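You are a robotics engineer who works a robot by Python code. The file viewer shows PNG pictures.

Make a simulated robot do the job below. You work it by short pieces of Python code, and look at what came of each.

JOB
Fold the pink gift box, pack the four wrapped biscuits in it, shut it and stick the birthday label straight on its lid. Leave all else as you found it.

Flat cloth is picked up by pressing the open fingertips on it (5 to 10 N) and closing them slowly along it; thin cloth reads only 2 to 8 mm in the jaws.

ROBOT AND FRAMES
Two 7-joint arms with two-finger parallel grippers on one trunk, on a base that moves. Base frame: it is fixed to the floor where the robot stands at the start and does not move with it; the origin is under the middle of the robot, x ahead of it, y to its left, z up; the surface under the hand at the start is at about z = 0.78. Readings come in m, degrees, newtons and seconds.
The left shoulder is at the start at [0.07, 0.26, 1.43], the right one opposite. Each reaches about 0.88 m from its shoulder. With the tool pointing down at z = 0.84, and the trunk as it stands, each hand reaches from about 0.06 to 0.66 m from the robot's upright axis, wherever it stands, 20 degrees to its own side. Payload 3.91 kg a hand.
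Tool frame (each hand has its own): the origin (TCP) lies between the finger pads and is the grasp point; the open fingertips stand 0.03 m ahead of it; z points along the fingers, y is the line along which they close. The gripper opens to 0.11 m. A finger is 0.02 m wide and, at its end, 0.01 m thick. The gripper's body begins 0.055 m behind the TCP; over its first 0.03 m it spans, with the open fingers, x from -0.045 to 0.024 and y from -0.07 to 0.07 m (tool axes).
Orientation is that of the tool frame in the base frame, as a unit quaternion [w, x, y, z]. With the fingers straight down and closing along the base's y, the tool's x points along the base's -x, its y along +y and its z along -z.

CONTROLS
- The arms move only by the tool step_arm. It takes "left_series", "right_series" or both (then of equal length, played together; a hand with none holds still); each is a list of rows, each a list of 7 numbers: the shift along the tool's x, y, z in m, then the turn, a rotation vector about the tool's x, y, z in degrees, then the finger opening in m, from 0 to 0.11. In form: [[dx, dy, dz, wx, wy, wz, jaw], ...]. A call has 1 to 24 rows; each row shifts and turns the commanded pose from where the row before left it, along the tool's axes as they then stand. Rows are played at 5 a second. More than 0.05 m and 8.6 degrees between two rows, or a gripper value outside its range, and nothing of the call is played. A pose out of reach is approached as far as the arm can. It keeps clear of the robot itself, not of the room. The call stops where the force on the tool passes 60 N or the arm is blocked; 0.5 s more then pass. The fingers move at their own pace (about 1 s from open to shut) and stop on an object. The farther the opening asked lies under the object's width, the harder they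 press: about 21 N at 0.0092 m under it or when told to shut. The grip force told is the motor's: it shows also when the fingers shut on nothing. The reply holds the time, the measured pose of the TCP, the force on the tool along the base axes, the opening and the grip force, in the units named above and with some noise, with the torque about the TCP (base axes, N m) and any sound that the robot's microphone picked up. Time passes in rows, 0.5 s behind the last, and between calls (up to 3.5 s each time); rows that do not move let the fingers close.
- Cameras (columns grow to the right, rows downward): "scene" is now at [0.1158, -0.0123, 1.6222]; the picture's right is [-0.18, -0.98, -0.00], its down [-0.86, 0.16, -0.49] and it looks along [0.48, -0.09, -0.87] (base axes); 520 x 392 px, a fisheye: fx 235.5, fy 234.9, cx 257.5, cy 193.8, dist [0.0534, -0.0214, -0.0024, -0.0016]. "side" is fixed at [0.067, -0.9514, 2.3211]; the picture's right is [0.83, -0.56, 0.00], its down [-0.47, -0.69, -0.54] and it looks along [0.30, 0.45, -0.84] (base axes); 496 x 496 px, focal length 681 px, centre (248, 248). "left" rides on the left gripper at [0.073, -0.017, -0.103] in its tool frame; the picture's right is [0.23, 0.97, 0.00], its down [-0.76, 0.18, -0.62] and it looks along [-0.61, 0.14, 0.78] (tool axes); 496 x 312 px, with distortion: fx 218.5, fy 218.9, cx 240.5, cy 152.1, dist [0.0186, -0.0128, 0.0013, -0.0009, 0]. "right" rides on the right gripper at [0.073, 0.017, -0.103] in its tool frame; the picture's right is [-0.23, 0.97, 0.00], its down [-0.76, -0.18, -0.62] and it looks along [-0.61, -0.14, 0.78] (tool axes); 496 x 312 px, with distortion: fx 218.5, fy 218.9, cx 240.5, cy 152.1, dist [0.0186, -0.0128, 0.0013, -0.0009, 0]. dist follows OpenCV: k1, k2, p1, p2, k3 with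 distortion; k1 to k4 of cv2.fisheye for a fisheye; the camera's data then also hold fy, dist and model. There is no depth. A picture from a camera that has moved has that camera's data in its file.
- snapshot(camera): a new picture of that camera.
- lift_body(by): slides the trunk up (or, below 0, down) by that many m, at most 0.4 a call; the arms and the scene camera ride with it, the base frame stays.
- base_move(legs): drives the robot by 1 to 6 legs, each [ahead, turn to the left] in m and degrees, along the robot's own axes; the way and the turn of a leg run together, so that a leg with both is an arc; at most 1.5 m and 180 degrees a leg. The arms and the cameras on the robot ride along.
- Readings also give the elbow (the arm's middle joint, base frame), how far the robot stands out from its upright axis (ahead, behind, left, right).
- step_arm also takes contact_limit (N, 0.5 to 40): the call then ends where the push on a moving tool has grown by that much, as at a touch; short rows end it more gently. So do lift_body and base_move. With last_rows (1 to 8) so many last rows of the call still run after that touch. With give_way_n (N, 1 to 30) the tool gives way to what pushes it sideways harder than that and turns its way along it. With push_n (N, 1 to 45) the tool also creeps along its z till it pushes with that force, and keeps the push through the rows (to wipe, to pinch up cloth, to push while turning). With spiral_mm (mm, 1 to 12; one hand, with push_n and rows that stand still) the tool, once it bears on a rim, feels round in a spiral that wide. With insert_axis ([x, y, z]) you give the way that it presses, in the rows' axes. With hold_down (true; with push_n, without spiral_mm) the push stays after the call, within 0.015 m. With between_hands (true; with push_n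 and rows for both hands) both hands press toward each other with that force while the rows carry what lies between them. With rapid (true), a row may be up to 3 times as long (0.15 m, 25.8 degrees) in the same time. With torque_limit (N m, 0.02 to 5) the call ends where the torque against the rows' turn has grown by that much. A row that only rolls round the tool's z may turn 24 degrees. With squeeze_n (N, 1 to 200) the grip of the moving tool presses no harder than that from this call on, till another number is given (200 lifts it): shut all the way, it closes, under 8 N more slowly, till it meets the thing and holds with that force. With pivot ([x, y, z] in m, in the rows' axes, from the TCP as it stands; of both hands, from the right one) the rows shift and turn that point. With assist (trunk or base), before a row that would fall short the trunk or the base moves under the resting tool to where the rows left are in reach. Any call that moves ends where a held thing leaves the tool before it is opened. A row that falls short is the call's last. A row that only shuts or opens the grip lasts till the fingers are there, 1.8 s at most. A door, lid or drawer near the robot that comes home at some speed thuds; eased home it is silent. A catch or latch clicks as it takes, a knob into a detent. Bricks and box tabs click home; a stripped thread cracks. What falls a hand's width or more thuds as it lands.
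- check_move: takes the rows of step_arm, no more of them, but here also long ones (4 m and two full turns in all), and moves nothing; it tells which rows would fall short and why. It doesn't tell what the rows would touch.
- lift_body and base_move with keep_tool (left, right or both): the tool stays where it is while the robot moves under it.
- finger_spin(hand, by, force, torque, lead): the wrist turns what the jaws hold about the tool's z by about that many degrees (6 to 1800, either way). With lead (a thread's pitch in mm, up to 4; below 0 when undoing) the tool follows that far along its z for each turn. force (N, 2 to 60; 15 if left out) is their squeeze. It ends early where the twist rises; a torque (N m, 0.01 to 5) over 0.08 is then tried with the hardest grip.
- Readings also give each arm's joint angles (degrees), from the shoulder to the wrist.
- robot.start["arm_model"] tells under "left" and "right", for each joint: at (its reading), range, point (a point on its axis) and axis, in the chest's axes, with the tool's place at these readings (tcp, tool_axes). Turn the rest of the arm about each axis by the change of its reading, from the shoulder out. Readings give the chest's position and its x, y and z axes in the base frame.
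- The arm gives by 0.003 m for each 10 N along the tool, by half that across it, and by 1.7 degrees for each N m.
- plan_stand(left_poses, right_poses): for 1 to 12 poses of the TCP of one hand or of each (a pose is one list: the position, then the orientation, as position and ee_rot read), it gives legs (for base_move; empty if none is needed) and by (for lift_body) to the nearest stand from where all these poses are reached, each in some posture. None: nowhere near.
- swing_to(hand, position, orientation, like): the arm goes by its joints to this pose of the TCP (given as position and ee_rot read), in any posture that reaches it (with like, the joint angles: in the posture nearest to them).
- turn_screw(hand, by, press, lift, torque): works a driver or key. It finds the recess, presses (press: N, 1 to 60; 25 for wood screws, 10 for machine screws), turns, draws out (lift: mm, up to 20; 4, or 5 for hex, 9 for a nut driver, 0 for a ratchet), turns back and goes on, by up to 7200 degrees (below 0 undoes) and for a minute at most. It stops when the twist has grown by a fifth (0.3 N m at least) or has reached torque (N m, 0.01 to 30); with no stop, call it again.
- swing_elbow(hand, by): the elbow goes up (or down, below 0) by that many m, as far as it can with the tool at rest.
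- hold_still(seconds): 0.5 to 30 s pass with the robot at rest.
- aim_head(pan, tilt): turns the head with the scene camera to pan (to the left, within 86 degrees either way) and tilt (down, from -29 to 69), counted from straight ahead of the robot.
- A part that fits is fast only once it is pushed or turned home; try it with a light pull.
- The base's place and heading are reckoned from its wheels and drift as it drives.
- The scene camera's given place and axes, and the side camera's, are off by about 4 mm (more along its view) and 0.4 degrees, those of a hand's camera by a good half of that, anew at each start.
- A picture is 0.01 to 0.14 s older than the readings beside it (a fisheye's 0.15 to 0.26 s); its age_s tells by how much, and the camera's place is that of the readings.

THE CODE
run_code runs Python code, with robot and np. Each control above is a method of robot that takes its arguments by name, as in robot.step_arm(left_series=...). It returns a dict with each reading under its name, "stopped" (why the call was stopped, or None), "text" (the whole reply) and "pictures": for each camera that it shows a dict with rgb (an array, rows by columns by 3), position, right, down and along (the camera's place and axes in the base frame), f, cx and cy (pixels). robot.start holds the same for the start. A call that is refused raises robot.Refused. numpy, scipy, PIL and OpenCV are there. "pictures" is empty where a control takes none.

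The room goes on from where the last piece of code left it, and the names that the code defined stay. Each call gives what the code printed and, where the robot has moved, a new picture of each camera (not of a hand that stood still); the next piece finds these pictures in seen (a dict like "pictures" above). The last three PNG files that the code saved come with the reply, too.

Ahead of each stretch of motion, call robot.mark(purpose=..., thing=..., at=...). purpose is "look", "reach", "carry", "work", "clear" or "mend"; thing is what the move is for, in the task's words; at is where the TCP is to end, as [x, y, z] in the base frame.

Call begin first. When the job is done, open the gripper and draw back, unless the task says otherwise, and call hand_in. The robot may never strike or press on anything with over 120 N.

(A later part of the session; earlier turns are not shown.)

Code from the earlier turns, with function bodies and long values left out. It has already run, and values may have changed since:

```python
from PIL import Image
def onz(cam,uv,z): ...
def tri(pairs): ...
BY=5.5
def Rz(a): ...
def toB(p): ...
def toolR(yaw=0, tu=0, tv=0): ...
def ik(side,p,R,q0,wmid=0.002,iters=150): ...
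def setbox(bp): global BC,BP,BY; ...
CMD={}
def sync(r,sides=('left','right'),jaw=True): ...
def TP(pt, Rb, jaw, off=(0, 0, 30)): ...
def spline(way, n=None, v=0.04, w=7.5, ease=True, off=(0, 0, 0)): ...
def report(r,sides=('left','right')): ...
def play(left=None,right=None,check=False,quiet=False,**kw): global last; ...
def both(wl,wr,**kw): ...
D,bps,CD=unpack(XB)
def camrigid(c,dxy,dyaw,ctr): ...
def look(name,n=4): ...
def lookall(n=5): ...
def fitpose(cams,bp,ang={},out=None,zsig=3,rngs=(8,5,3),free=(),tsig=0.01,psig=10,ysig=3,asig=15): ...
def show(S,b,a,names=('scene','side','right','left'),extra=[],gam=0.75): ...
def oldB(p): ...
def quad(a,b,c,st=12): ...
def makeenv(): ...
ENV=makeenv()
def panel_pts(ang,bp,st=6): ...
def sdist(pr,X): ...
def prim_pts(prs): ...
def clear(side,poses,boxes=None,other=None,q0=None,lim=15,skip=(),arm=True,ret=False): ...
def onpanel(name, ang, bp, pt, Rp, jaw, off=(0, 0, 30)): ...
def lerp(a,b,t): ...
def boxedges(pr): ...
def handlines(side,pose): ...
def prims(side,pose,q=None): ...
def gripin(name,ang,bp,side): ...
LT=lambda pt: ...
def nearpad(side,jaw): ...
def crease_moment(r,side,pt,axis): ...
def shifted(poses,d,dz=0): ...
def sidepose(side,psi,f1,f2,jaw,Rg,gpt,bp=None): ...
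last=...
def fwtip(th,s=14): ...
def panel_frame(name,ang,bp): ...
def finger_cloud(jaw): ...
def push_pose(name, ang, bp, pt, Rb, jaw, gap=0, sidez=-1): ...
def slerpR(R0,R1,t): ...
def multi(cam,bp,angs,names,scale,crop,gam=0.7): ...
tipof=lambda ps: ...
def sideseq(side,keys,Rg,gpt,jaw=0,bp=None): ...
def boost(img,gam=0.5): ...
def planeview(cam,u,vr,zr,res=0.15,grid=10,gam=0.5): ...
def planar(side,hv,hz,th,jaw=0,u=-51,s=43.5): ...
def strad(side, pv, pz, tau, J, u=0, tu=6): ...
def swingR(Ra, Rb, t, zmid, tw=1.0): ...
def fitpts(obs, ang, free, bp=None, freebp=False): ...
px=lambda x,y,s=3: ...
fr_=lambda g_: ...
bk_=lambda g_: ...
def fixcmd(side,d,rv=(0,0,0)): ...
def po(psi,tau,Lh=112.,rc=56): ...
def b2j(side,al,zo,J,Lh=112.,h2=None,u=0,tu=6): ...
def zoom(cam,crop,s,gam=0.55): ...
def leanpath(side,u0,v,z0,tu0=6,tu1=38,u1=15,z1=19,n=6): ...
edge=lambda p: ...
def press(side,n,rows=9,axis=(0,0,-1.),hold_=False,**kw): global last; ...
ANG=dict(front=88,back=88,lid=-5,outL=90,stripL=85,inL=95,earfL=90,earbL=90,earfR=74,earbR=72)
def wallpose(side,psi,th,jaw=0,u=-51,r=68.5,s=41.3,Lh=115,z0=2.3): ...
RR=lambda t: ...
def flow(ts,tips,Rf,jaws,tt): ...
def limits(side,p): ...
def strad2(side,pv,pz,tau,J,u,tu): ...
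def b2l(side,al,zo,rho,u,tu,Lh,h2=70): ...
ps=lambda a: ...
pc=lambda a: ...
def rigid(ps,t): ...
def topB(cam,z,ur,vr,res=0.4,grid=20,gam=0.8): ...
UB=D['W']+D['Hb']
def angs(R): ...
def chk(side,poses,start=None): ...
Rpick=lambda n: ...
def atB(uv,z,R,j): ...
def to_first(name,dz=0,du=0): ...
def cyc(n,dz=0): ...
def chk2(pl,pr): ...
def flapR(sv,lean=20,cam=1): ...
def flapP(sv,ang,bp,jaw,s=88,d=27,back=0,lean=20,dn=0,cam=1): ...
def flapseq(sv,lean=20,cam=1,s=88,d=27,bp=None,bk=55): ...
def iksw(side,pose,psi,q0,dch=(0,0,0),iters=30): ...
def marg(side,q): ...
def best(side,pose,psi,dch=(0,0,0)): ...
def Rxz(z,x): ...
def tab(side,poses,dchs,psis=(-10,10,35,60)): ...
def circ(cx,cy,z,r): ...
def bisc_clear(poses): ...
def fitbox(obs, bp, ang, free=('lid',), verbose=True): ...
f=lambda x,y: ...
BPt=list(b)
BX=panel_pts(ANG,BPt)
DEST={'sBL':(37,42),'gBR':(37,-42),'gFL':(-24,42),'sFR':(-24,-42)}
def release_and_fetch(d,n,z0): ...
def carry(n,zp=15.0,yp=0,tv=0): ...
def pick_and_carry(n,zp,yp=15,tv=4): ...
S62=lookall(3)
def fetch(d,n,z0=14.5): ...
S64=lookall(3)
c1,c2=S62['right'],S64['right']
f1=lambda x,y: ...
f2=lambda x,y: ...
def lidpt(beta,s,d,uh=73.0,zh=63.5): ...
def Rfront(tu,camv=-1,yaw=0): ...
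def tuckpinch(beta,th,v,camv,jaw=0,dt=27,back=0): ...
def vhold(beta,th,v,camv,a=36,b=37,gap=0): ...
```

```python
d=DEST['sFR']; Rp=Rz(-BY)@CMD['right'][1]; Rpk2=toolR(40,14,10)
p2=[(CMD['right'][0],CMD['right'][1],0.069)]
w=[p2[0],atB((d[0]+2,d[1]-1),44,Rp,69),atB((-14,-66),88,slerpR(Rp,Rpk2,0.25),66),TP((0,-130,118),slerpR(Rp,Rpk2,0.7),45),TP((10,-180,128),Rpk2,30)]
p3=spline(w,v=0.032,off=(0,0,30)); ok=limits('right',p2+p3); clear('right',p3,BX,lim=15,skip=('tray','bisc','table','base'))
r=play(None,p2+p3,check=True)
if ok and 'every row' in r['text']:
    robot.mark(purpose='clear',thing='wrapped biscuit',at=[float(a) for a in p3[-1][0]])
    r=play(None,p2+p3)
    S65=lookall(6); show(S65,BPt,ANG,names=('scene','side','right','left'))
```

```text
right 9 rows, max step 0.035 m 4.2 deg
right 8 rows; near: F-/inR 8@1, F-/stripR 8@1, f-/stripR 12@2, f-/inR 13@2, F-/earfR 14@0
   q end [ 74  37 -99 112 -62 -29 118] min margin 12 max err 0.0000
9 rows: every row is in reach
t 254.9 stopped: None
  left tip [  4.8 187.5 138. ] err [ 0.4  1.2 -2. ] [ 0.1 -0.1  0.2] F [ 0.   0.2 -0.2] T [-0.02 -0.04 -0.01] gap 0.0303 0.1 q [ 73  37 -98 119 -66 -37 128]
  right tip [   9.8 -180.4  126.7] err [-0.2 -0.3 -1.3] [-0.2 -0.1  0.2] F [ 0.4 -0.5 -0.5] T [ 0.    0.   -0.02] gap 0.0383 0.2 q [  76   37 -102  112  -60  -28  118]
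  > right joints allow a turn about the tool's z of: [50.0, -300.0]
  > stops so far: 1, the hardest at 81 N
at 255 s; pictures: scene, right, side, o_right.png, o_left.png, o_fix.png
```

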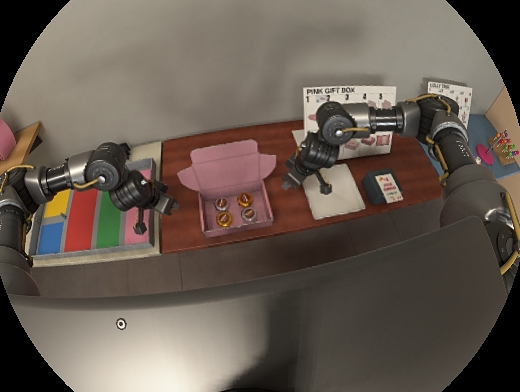

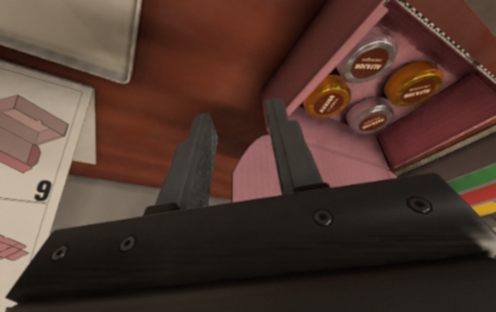

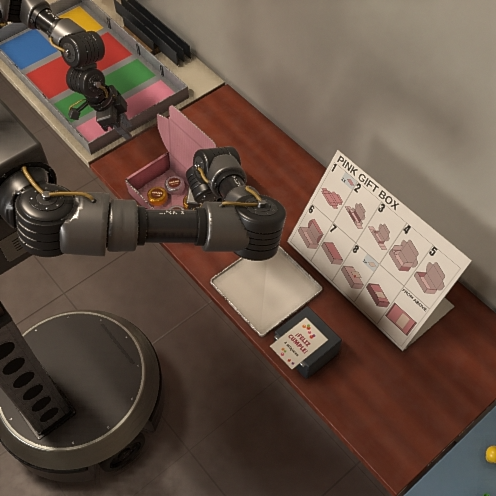

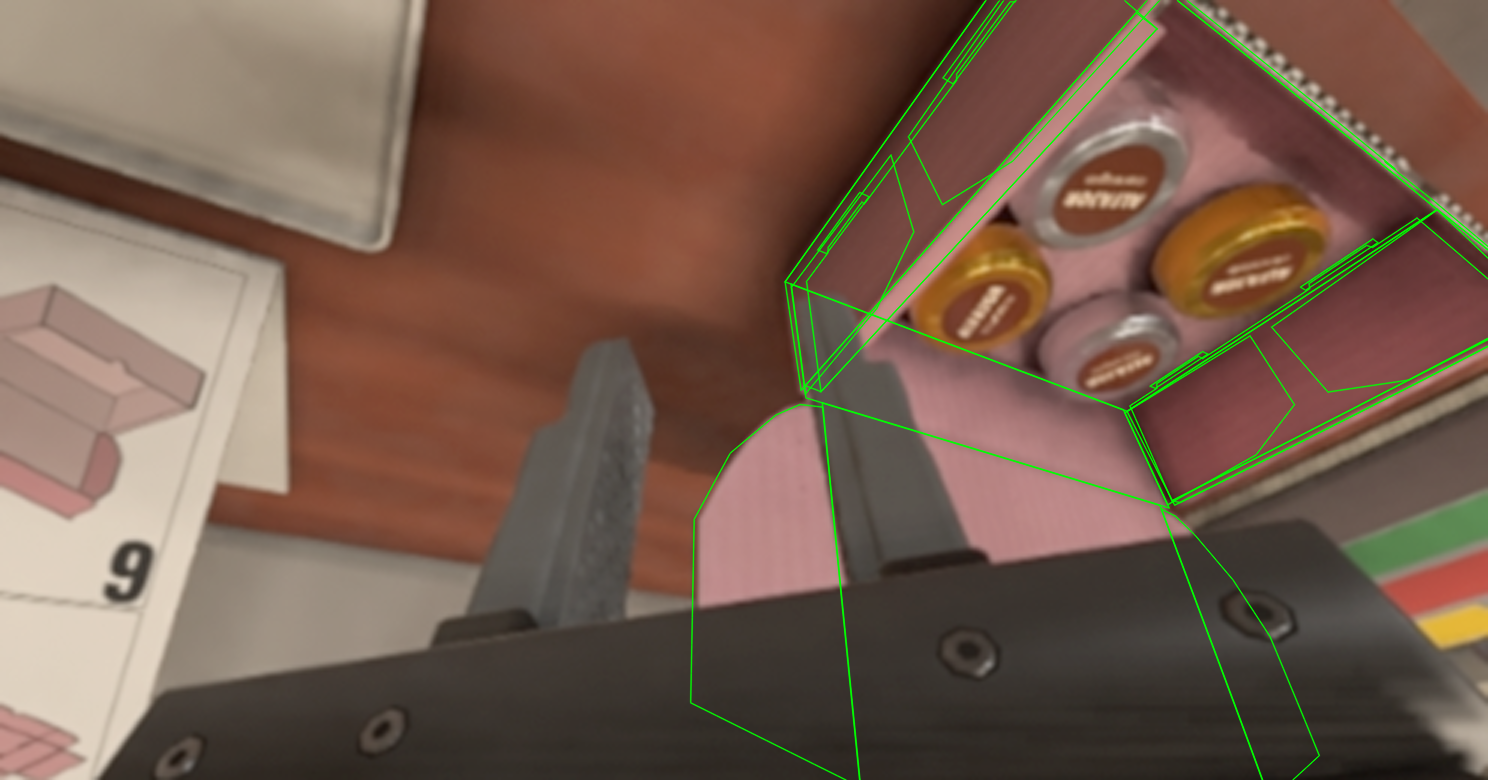

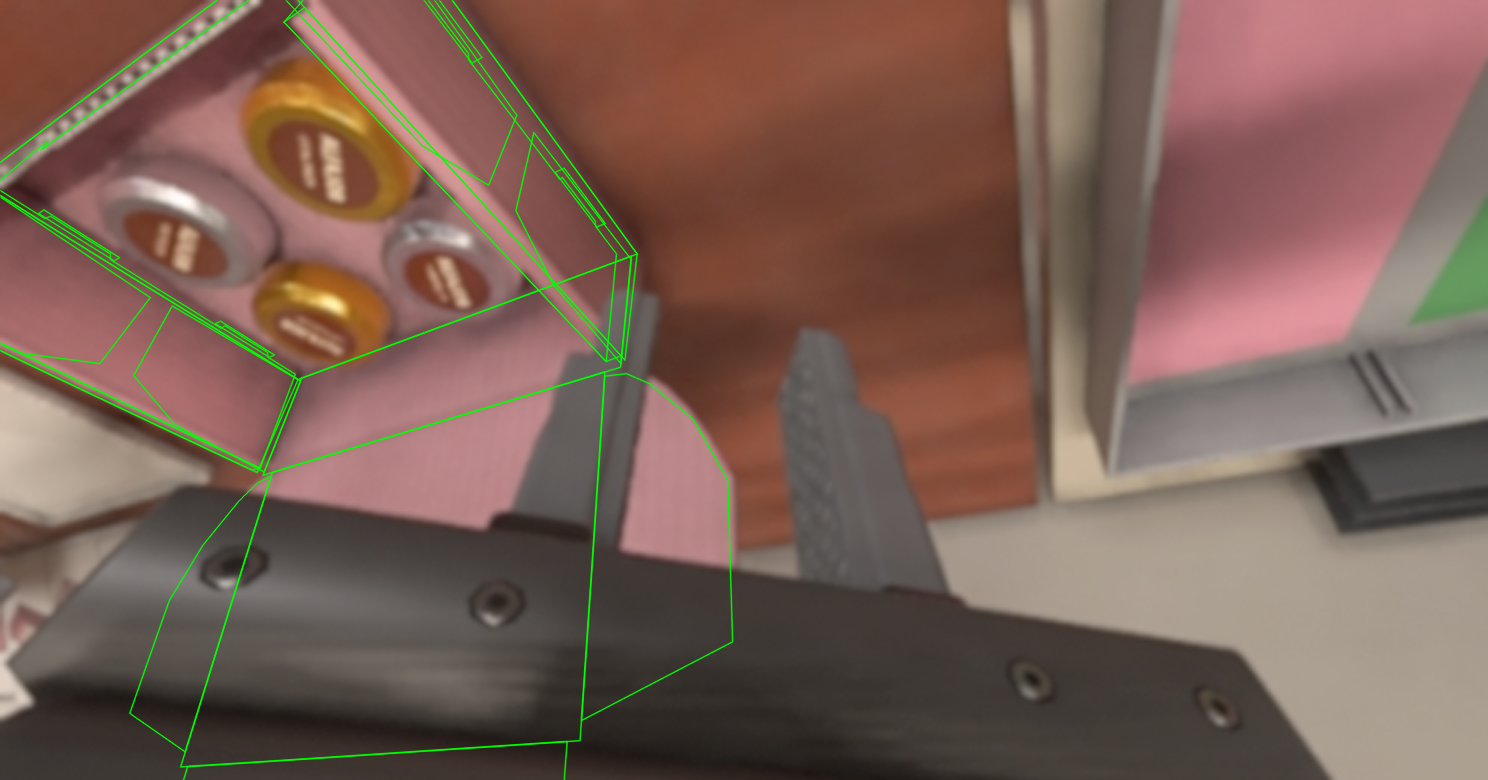

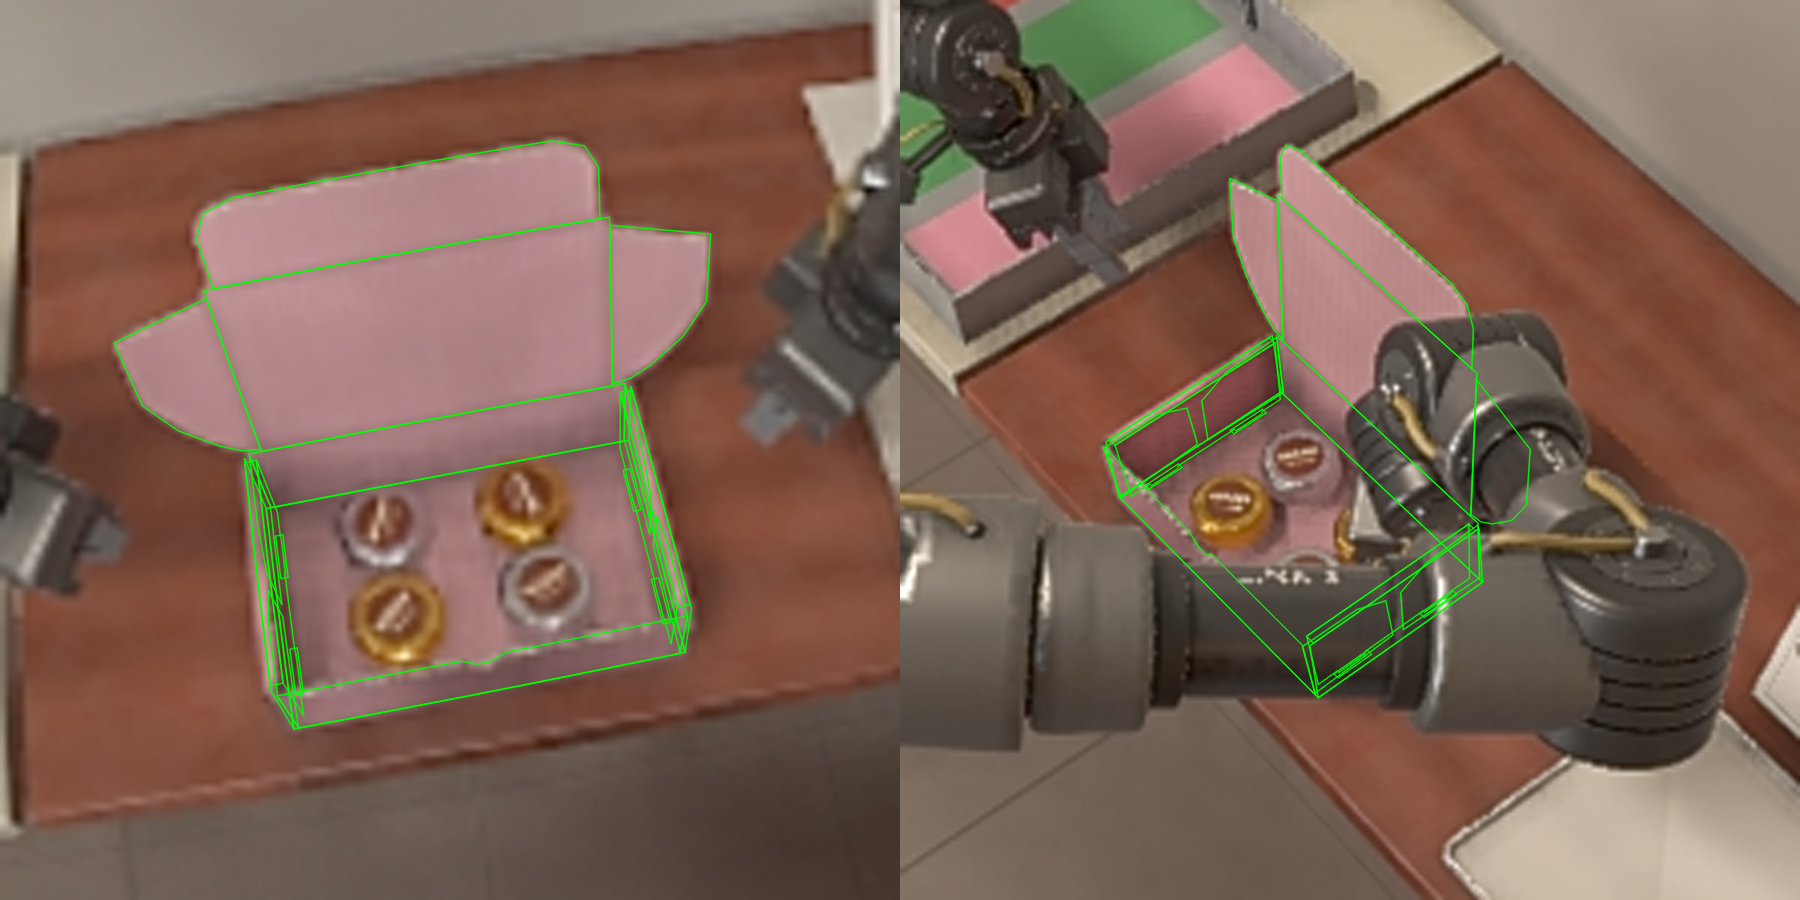

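```python
def Rw(tu,lam=22,camv=-1,sv=1):
    t=np.radians(tu);l=np.radians(lam); return Rxz((np.cos(l)*np.sin(t),-sv*np.sin(l),-np.cos(l)*np.cos(t)),(0,camv,0))
def tuckpinch(beta,th,v,jaw=0,dt=27,back=0,lam=22,camv=-1):
    t=np.radians(th); p=lidpt(beta,138.5+dt*np.cos(t),dt*np.sin(t)); R=Rw(beta+th,lam,camv); return TP(np.array([p[0],v,p[1]])-back*R[:,2],R,jaw)
def shifted(ps,dch): return [(p-Rz(6.2)@np.array(dch,float),R,j) for p,R,j in ps]
def seqs(lean,camv=-1,lam=22,v=10,bk=45):
    fl=flapseq(1,lean,1,bk=bk); fr=flapseq(-1,lean,1,bk=bk)
    idx=[0,1,3,5,7,9,10]; L_=[fl[i] for i in idx]; R_=[fr[i] for i in idx]
    L_+=[tuckpinch(46,0,v,25,back=55,lam=lam,camv=camv),tuckpinch(46,0,v,0,lam=lam,camv=camv),tuckpinch(44,50,v,0,lam=lam,camv=camv),tuckpinch(44,35,v,25,back=45,lam=lam,camv=camv),
         TP((-50,v,185),Rw(35,lam,camv),47),TP((-50,v,125),Rw(35,lam,camv),47),TP((-43,v,85),Rw(33,lam,camv),47),TP((-60,v,62),Rw(14,lam,camv),70)]
    R_+=[TP((-10,-150,100),toolR(0,25,15),70),TP((0,-146,60),toolR(0,20,15),70)]
    return L_,R_
import re
def brief(t): return ' || '.join(re.sub(r'; (another|with assist|it is|no ).*','',l)[:150] for l in t.split('\n'))
for dch in ((-0.06,0,0.085),(-0.085,0,0.085),(-0.11,0,0.085),(-0.12,0,0.04)):
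    for lean in (14,25):
        L_,R_=seqs(lean); print(dch,lean,brief(chk2(shifted(L_,dch),shifted(R_,dch))))
```

```text
(-0.06, 0, 0.085) 14 every row is in reach
(-0.06, 0, 0.085) 25 left hand would fall short: row 6 (row 6: joint 3, 7 at its end (1 is at the shoulder); short by 0.007 m and 3.0 degrees || right hand would fall short: row 6, 7, 8 (row 6: joint 3, 7 at its end (1 is at the shoulder); short by 0.02 m and 10.0 degrees
(-0.085, 0, 0.085) 14 right hand would fall short: row 6, 8 (row 6: joint 3 at its end (1 is at the shoulder); short by 0.011 m and 5.0 degrees
(-0.085, 0, 0.085) 25 left hand would fall short: row 6 (row 6: joint 3, 7 at its end (1 is at the shoulder); short by 0.008 m and 4.0 degrees || right hand would fall short: row 6, 7, 8 (row 6: joint 3, 7 at its end (1 is at the shoulder); short by 0.022 m and 11.0 degrees
(-0.11, 0, 0.085) 14 right hand would fall short: row 2, 6 (row 2: joint 3 at its end (1 is at the shoulder); short by 0.009 m and 0.0 degrees
(-0.11, 0, 0.085) 25 left hand would fall short: row 6 (row 6: joint 3, 7 at its end (1 is at the shoulder); short by 0.012 m and 5.0 degrees
(-0.12, 0, 0.04) 14 every row is in reach
(-0.12, 0, 0.04) 25 right hand would fall short: row 6, 7, 8 (row 6: joint 3, 7 at its end (1 is at the shoulder); short by 0.014 m and 6.0 degrees
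at 255 s; pictures: scene, side
```

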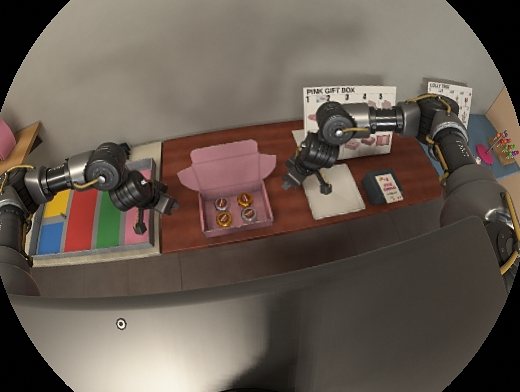

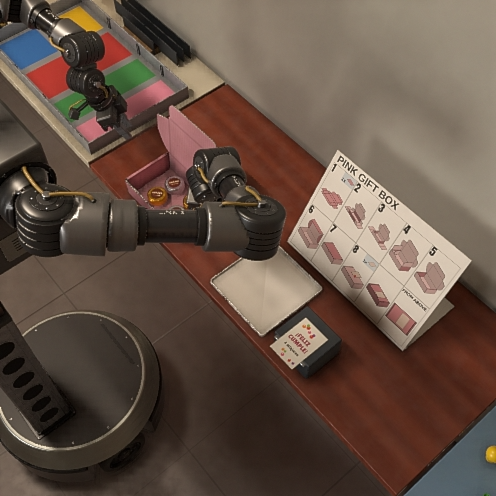

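```python
def fine(sv,lean=18,s=88,d=33,bp=None,A0=None,fold=97,beta=50,step=6):
    bp=bp or BPt; A0=A0 or ANG; k='dustL' if sv>0 else 'dustR'; f=lambda A,j,b=0:flapP(sv,{**A0,**A},bp,j,s,d,b,lean,0,1)
    o1=[f({k:a},0) for a in np.linspace(0,fold,int(fold/step)+1)[1:]]
    b0=A0['back']+A0['lid']-90; o2=[]
    for b in np.linspace(b0,beta,int((beta-b0)/4)+1)[1:]:
        bk=min(91,A0['back']+(b-b0)*0.6); o2.append(f({k:fold,'back':bk,'lid':b+90-bk},0))
    return f({},24,48),f({},24),o1,o2
def simq2(side,poses,q0,dch):
    q=np.array(q0,float); ch=np.array(last['chest position'])+Rz(6.2)@np.array(dch,float);A=np.array(last['chest axes']).T;out=[]
    for p,R,j in poses:
        q,e,m=ik(side,A.T@(p-ch),A.T@R,q,iters=26); out.append((q,e,m))
    return out
for dch in ((-0.08,0,0.08),(-0.10,0,0.07),(-0.11,0,0.08)):
  for side,sv in (('left',1),('right',-1)):
    rd,gr,o1,o2=fine(sv); m,q0=best(side,rd,15,dch); qs=simq2(side,[rd,gr]+o1+o2,q0,dch)
    Q=np.array([a[0] for a in qs]); print(dch,side,'q0',np.round(q0),'min margin %.0f'%min(a[2] for a in qs),'err %.4f'%max(a[1] for a in qs),'max dq',np.round(np.abs(np.diff(Q,axis=0)).max(0)))
    if dch[0]==-0.10: print(np.round(Q[::3]).astype(int))
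```

```text
(-0.08, 0, 0.08) left q0 [ 54.  -3.  24.  32. -75. -94. -23.] min margin 4 err 0.0000 max dq [ 8.  5. 15.  7. 14. 11. 11.]
(-0.08, 0, 0.08) right q0 [ 54.  -2.  23.  31. -69. -94. -32.] min margin 13 err 0.0000 max dq [ 6.  5. 14.  6. 15. 10. 10.]
(-0.1, 0, 0.07) left q0 [ 56.  -3.  22.  30. -64. -93. -33.] min margin 9 err 0.0000 max dq [ 7.  5. 14.  7. 13. 10. 11.]
[[  56   -2   20   29  -65  -91  -32]
 [  49   -3   13   37  -62  -84  -21]
 [  42   -7   15   52  -63  -89   -2]
 [  35   -9   10   65  -54  -91   10]
 [  32   -8    0   71  -44  -92   25]
 [  31   -6  -11   73  -33  -92   42]
 [  29   -3  -22   77  -25  -91   55]
 [  27    8  -42   88  -18  -82   68]
 [  38   20  -78   93    5  -75   82]
 [  50   16 -118   88   42  -75   84]
 [  41    8 -124   71   75  -64   63]]
(-0.1, 0, 0.07) right q0 [ 57.  -3.  21.  29. -56. -92. -43.] min margin 15 err 0.0000 max dq [ 6.  5. 14.  6. 14.  9. 12.]
[[  57   -2   20   27  -58  -91  -41]
 [  50   -3   14   34  -57  -84  -28]
 [  43   -6   16   50  -61  -89   -7]
 [  37   -8   12   62  -55  -91    7]
 [  33   -8    2   70  -45  -91   22]
 [  32   -6   -9   72  -34  -92   38]
 [  29   -3  -20   77  -27  -91   52]
 [  26    9  -38   89  -20  -81   64]
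 [  35   21  -74   94    5  -72   75]
 [  44   20 -108   88   47  -68   69]
 [  31   14 -103   75   68  -48   51]]
(-0.11, 0, 0.08) left q0 [ 56.  -3.  19.  29. -52. -90. -43.] min margin 15 err 0.0000 max dq [ 5.  4. 13.  7. 13.  9. 12.]
(-0.11, 0, 0.08) right q0 [ 57.  -3.  18.  26. -44. -89. -53.] min margin 16 err 0.0000 max dq [ 4.  4. 12.  8. 14.  9. 13.]
at 255 s; pictures: none, as the robot has not moved
```

```python
robot.mark(purpose='reach',thing='dust flaps of the pink gift box',at=[float(a) for a in CMD['right'][0]+[0,0,0.07]])
r=robot.lift_body(by=0.07); last=r; sync(r); report(r)
r=robot.base_move(legs=[[-0.10,0]],keep_tool='both'); last=r; sync(r); report(r); print(r['text'][-520:])
S66=lookall(6); show(S66,BPt,ANG,names=('scene','side','right','left'))
```

```text
t 256.5 stopped: None
  left tip [  4.3 186.7 208.1] err [0. 0. 0.] [0. 0. 0.] F [-1.  -0.2  0.5] T [-0.   -0.03 -0.01] gap 0.0303 0.0 q [ 73  37 -98 119 -66 -37 128]
  right tip [   9.7 -180.4  198.1] err [0. 0. 0.] [0. 0. 0.] F [ 0.2  0.1 -0.5] T [-0.01  0.    0.03] gap 0.031 0.0 q [  76   37 -102  112  -60  -28  118]
  > stops so far: 1, the hardest at 81 N
t 259.2 stopped: None
  left tip [  5.8 186.9 208.4] err [0. 0. 0.] [0. 0. 0.] F [1.1 0.2 0.1] T [-0.03  0.02 -0.02] gap 0.0303 0.1 q [ 75  33 -96  98 -60 -26 111]
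  right tip [  10.9 -181.6  197.2] err [0. 0. 0.] [0. 0. 0.] F [-0.1  0.   0. ] T [-0.01 -0.01 -0.02] gap 0.031 0.1 q [  78   31 -101   90  -56  -17  104]
  > stops so far: 1, the hardest at 81 N
0.0]
right_ft_torque: [-0.01, -0.01, -0.02]
right_finger_gap: 0.031
right_finger_force: 0.1
right_joint angles: [78.0, 31.2, -100.9, 90.2, -56.4, -16.6, 104.3]
right_elbow: [0.4099, -0.3234, 1.3321]
trunk travel left (down, up): [-0.92, 0.02]
robot x, y, heading: [-0.0354, 0.0646, 6.4]
stands out: [0.619, 0.284, 0.51, 0.505]
chest position: [-0.0339, 0.0626, 1.4099]
chest axes: [[0.9944, 0.106, -0.0002], [-0.106, 0.9944, 0.0], [0.0002, 0.0001, 1.0]]
head pan, tilt: [-10.4, 60.6]
stops so far: 1, the hardest at 81 N
at 259 s; pictures: scene, right, left, side, o_right.png, o_left.png, o_fix.png
```

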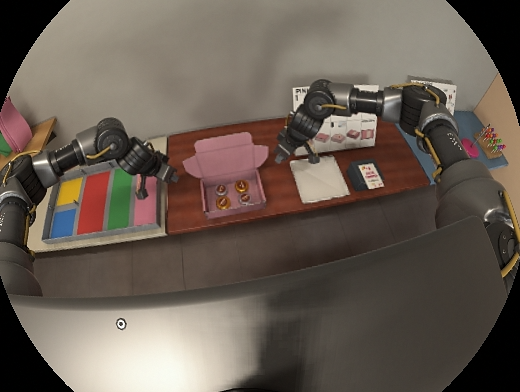

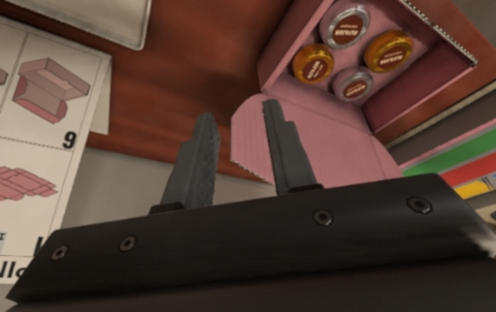

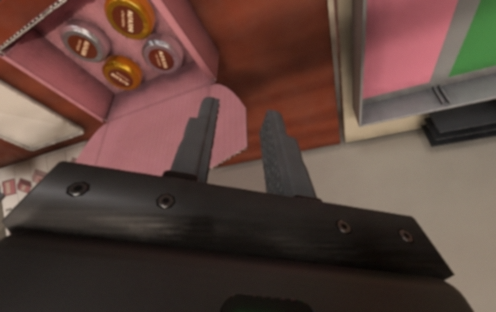

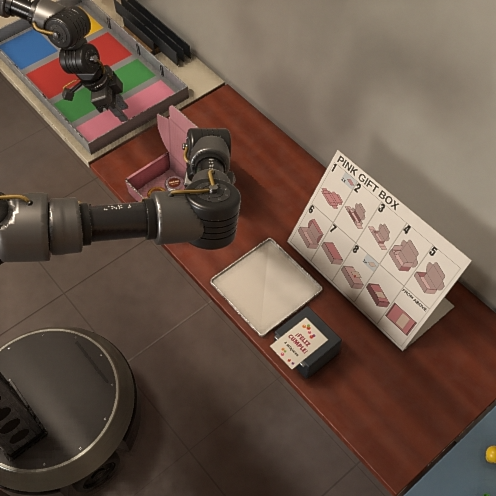

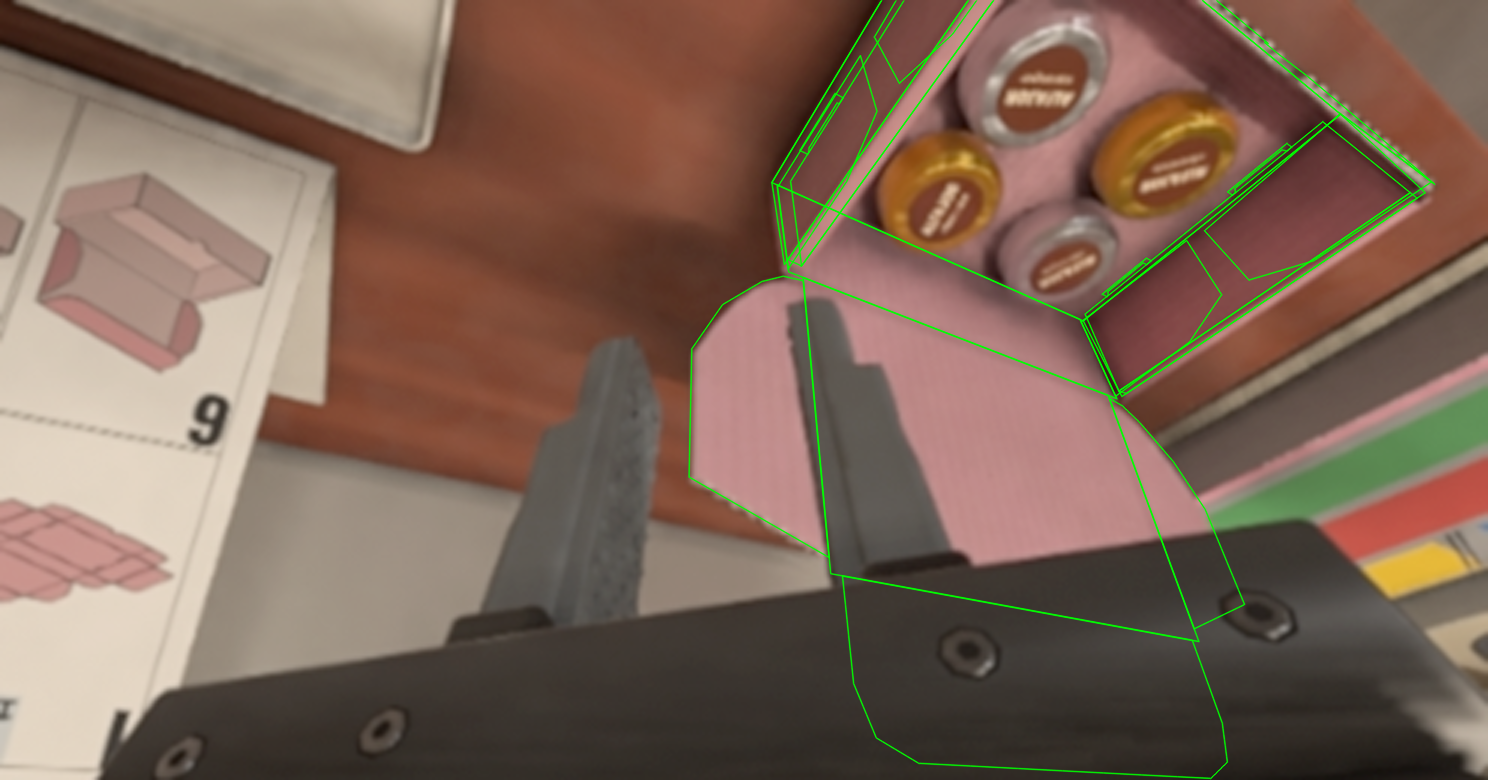

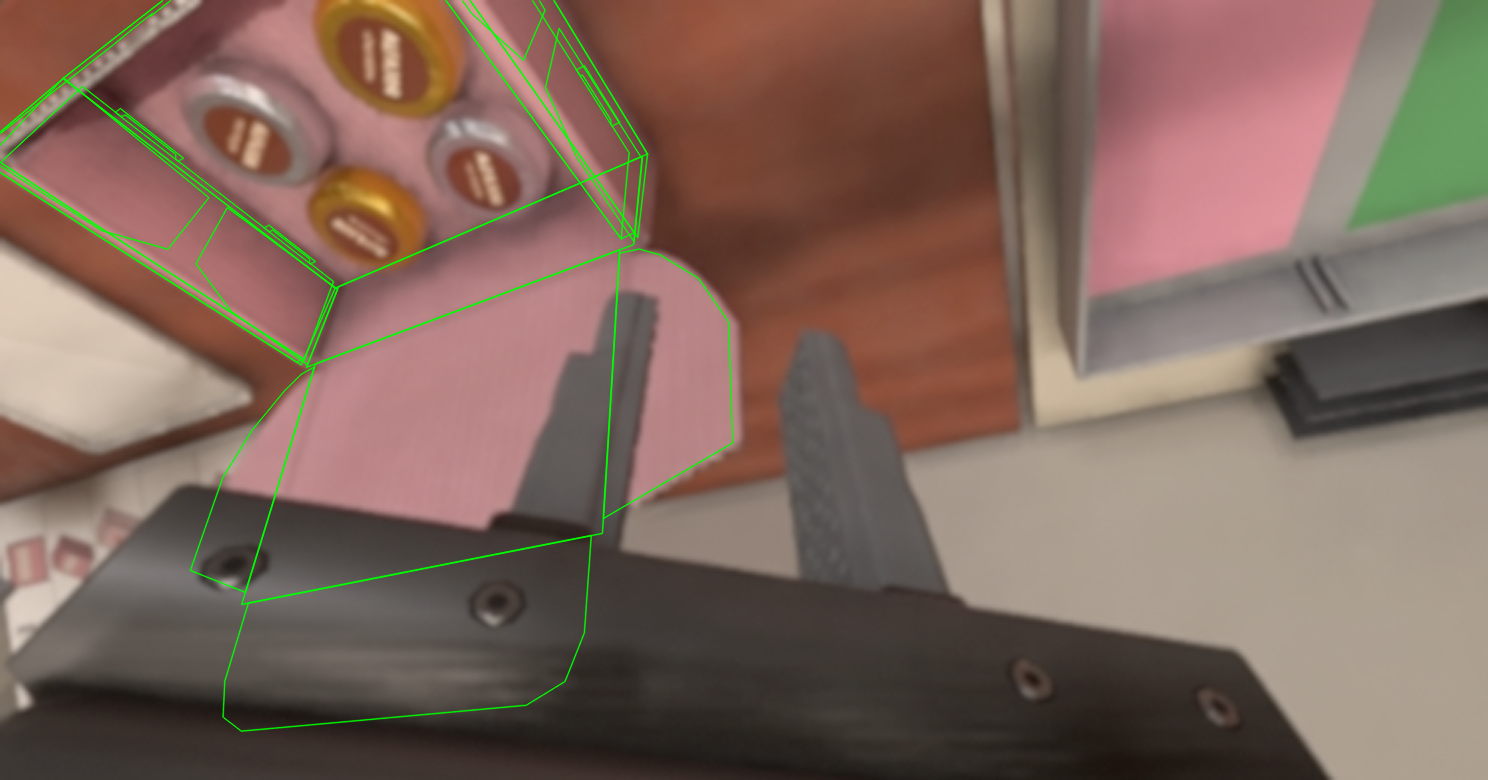

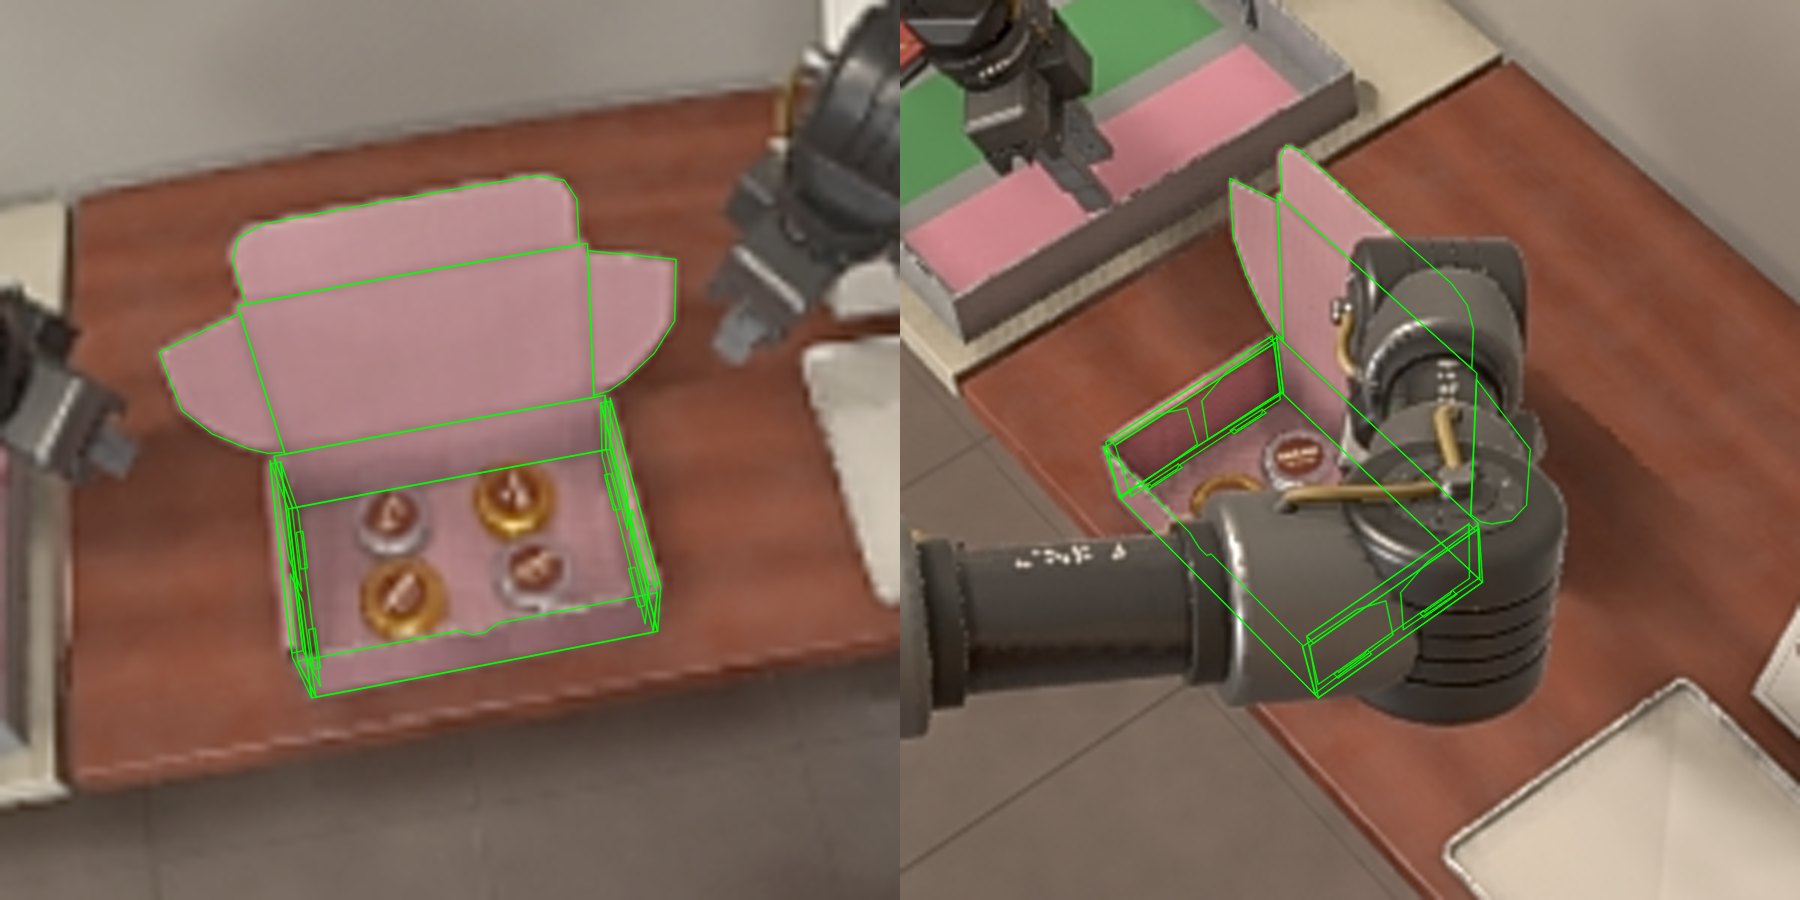

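```python
Image.fromarray(np.concatenate([zoom(S66['left'],(80,30,260,190),5,0.75),zoom(S66['right'],(215,30,395,190),5,0.75)],1)).save('a1.png')
for lean,d in ((14,35),(18,33),(24,31)):
  for beta in (46,52):
    P={}
    for side,sv in (('left',1),('right',-1)):
        rd,gr,o1,o2=fine(sv,lean,88,d,beta=beta); P[side]=[rd,gr]+o1[1::2]+o2[::-1][::2][::-1]
    print(lean,beta,len(P['left']),brief(chk2(P['left'],P['right'])))
```

```text
14 46 16 every row is in reach
14 52 17 every row is in reach
18 46 16 every row is in reach
18 52 17 right hand would fall short: row 17 (row 17: joint 3, 7 at its end (1 is at the shoulder); short by 0.009 m and 4.0 degrees
24 46 16 right hand would fall short: row 16 (row 16: joint 3, 7 at its end (1 is at the shoulder); short by 0.004 m and 2.0 degrees
24 52 17 right hand would fall short: row 17 (row 17: joint 3, 7 at its end (1 is at the shoulder); short by 0.016 m and 7.0 degrees
at 259 s; pictures: scene, side, a1.png
```

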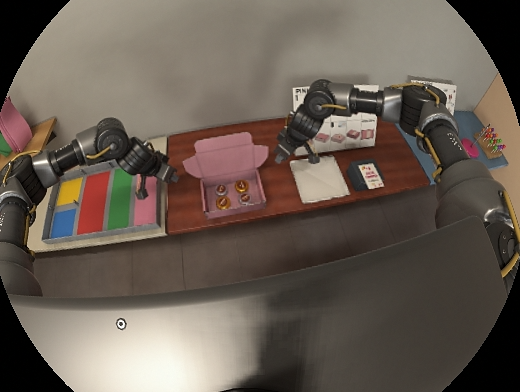

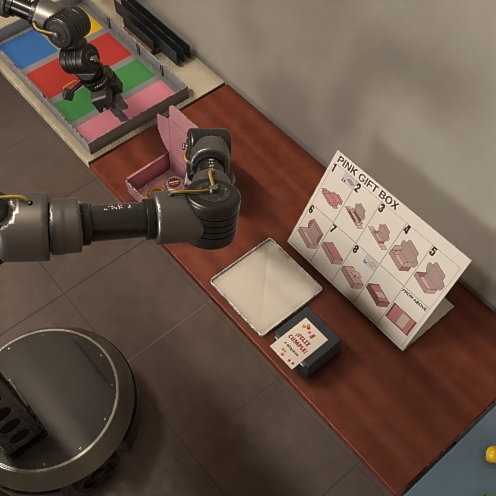

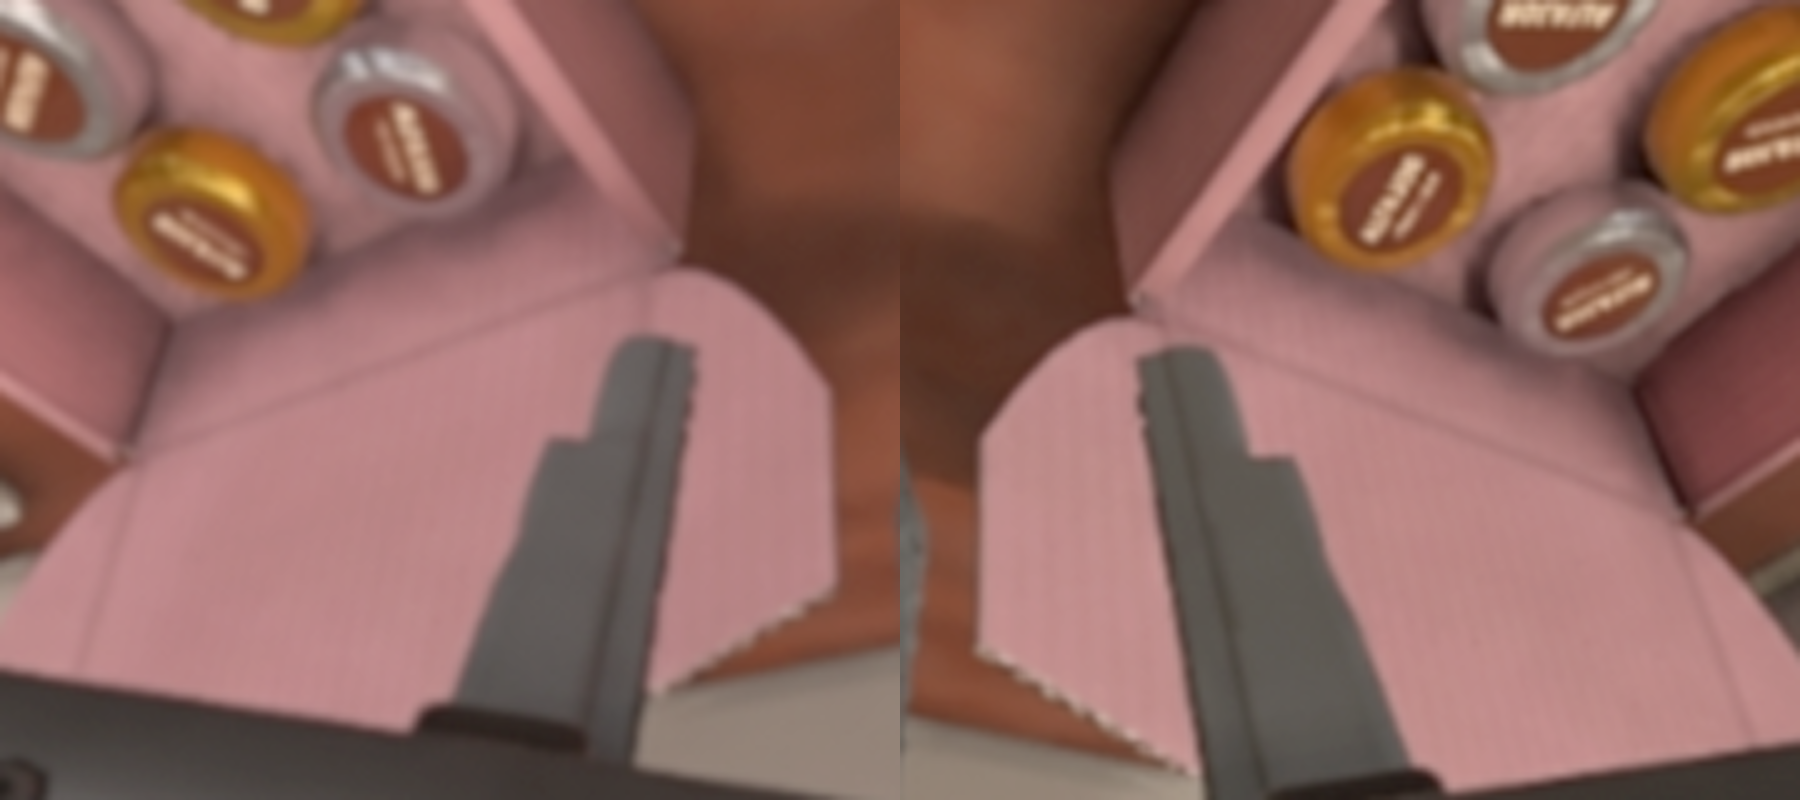

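```python
A=S66['left'];f=lambda x,y:px(x,y,5)+[80,30]
oL=[(A,'dustL',(195,D['Df'],1.5),f(829,390)),(A,'dustL',(D['d1'],D['Df'],1.5),f(835,584)),(A,'lid',(UB,102.5,1.5),f(647,274)),(A,'lid',(UB,-102.5,1.5),f(141,456)),(A,None,(70.5,-105,3),f(170,322)),(A,None,(72,114.5,0),f(693,115))]
A=S66['right'];f=lambda x,y:px(x-900,y,5)+[215,30]
oR=[(A,'dustR',(195,-D['Df'],1.5),f(982,440)),(A,'dustR',(D['d1'],-D['Df'],1.5),f(979,647)),(A,'lid',(UB,-102.5,1.5),f(1166,320)),(A,'lid',(UB,102.5,1.5),f(1677,517)),(A,None,(70.5,105,3),f(1632,385)),(A,None,(72,-114.5,0),f(1112,168))]
bL,aL=fitbox(oL,BPt,ANG,free=('lid',)); bR,aR=fitbox(oR,BPt,ANG,free=('lid',)); bb,ab=fitbox(oL+oR,BPt,ANG,free=('lid','back'))
for nm,(b_,a_) in dict(old=(BPt,ANG),L=(bL,aL),R=(bR,aR),both=(bb,ab)).items():
    print(nm,np.round(tipof(flapP(1,a_,b_,0,88,35,0,15)),1),np.round(tipof(flapP(-1,a_,b_,0,88,35,0,15)),1))
```

```text
[0.5365 0.1207 0.7815 6.4689] {'lid': -1.4} res [[-0.1, -0.0], [-0.3, 0.3], [0.1, -0.1], [-1.0, -0.1], [0.8, 0.3], [0.7, -0.2]]
[0.5358 0.1184 0.7815 8.0836] {'lid': -2.8} res [[0.2, 0.1], [0.4, 0.4], [0.0, 0.1], [-0.0, -0.6], [-1.0, -0.2], [-0.5, -0.5]]
[0.5348 0.1192 0.7815 7.3653] {'lid': -0.4, 'back': 86.1} res [[-0.1, -0.1], [-0.1, 0.5], [-0.1, -0.3], [-0.3, 0.3], [0.7, 0.2], [0.1, -1.2], [0.3, -0.0], [0.4, 0.3], [-0.0, 0.3], [-0.8, -0.1], [-1.1, -0.1], [-0.1, -1.1]]
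old [ 81.5 137.5 152.1] [  81.5 -137.5  152.1]
L [ 83.9 140.1 152.4] [  79.3 -134.9  152.4]
R [ 81.2 140.1 152.2] [  84.4 -134.8  152.2]
both [ 84.7 140.1 152.1] [  84.4 -134.9  152.1]
at 259 s; pictures: none, as the robot has not moved
```

```python
BPt=list(bb);ANG.update(lid=ab['lid'],back=ab['back']);setbox(BPt);BX=panel_pts(ANG,BPt)
ENV.pop('bisc',None)
LEAN,SS,DD=15,88,35
W={};FULL={}
for side,sv in (('left',1),('right',-1)):
    rd,gr,o1,o2=fine(sv,LEAN,SS,DD,beta=51)
    rd2=flapP(sv,ANG,BPt,26,SS,DD,56,LEAN); rd1=flapP(sv,ANG,BPt,24,SS,DD,32,LEAN)
    W[side]=[(rd2[0]+Rz(BY)@np.array([-0.006,sv*0.003,0]),rd2[1],rd2[2]),rd1,gr]; FULL[side]=o1[1::2]+o2[::-1][::2][::-1]
pl,pr=both(W['left'],W['right'],v=0.025,off=(0,0,30))
ok=limits('left',pl) and limits('right',pr)
clear('left',pl,BX,other=pr,lim=14);clear('right',pr,BX,other=pl,lim=14)
print(brief(chk2(pl[1::2]+[pl[-1]]+FULL['left'],pr[1::2]+[pr[-1]]+FULL['right'])))
r=play(pl,pr,check=True)
if ok and 'every row' in r['text']:
    robot.mark(purpose='reach',thing='dust flaps of the pink gift box',at=[float(a) for a in pr[-1][0]])
    r=play(pl,pr)
    S67=lookall(5); show(S67,BPt,ANG,names=('scene','side','right','left'))
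```

```text
left 15 rows, max step 0.020 m 8.5 deg
right 15 rows, max step 0.020 m 8.2 deg
left 15 rows; near: F+/dustL 11@14, f+/dustL 11@14, f-/dustL 13@12, F-/dustL 13@13
   q end [  77    0 -124   27  -54   37   42] min margin 20 max err 0.0000
right 15 rows; near: F-/dustR 11@14, f-/dustR 11@14, f+/dustR 12@12, F+/dustR 12@13
   q end [  77   -1 -133   25  -47   45   46] min margin 14 max err 0.0000
every row is in reach
15 rows: every row is in reach
t 263.0 stopped: None
  left tip [ 81.8 137.8 151.6] err [-1.1  0.1 -0.5] [ 0.3 -0.   0.2] F [0.4 0.3 0. ] T [ 0.02 -0.02  0.  ] gap 0.0243 0.0 q [  76   -1 -122   24  -56   36   39]
  right tip [  82.6 -137.7  151.1] err [-0.4 -0.2 -1. ] [ 0.  -0.3  0.2] F [-0.5  0.2  0.4] T [ 0.04  0.05 -0.02] gap 0.0267 0.1 q [  76   -2 -131   22  -50   44   42]
  > left joints allow a turn about the tool's z of: [240.0, -140.0]
  > right joints allow a turn about the tool's z of: [130.0, -230.0]
  > stops so far: 1, the hardest at 81 N
at 263 s; pictures: scene, right, left, side, o_right.png, o_left.png, o_fix.png
```

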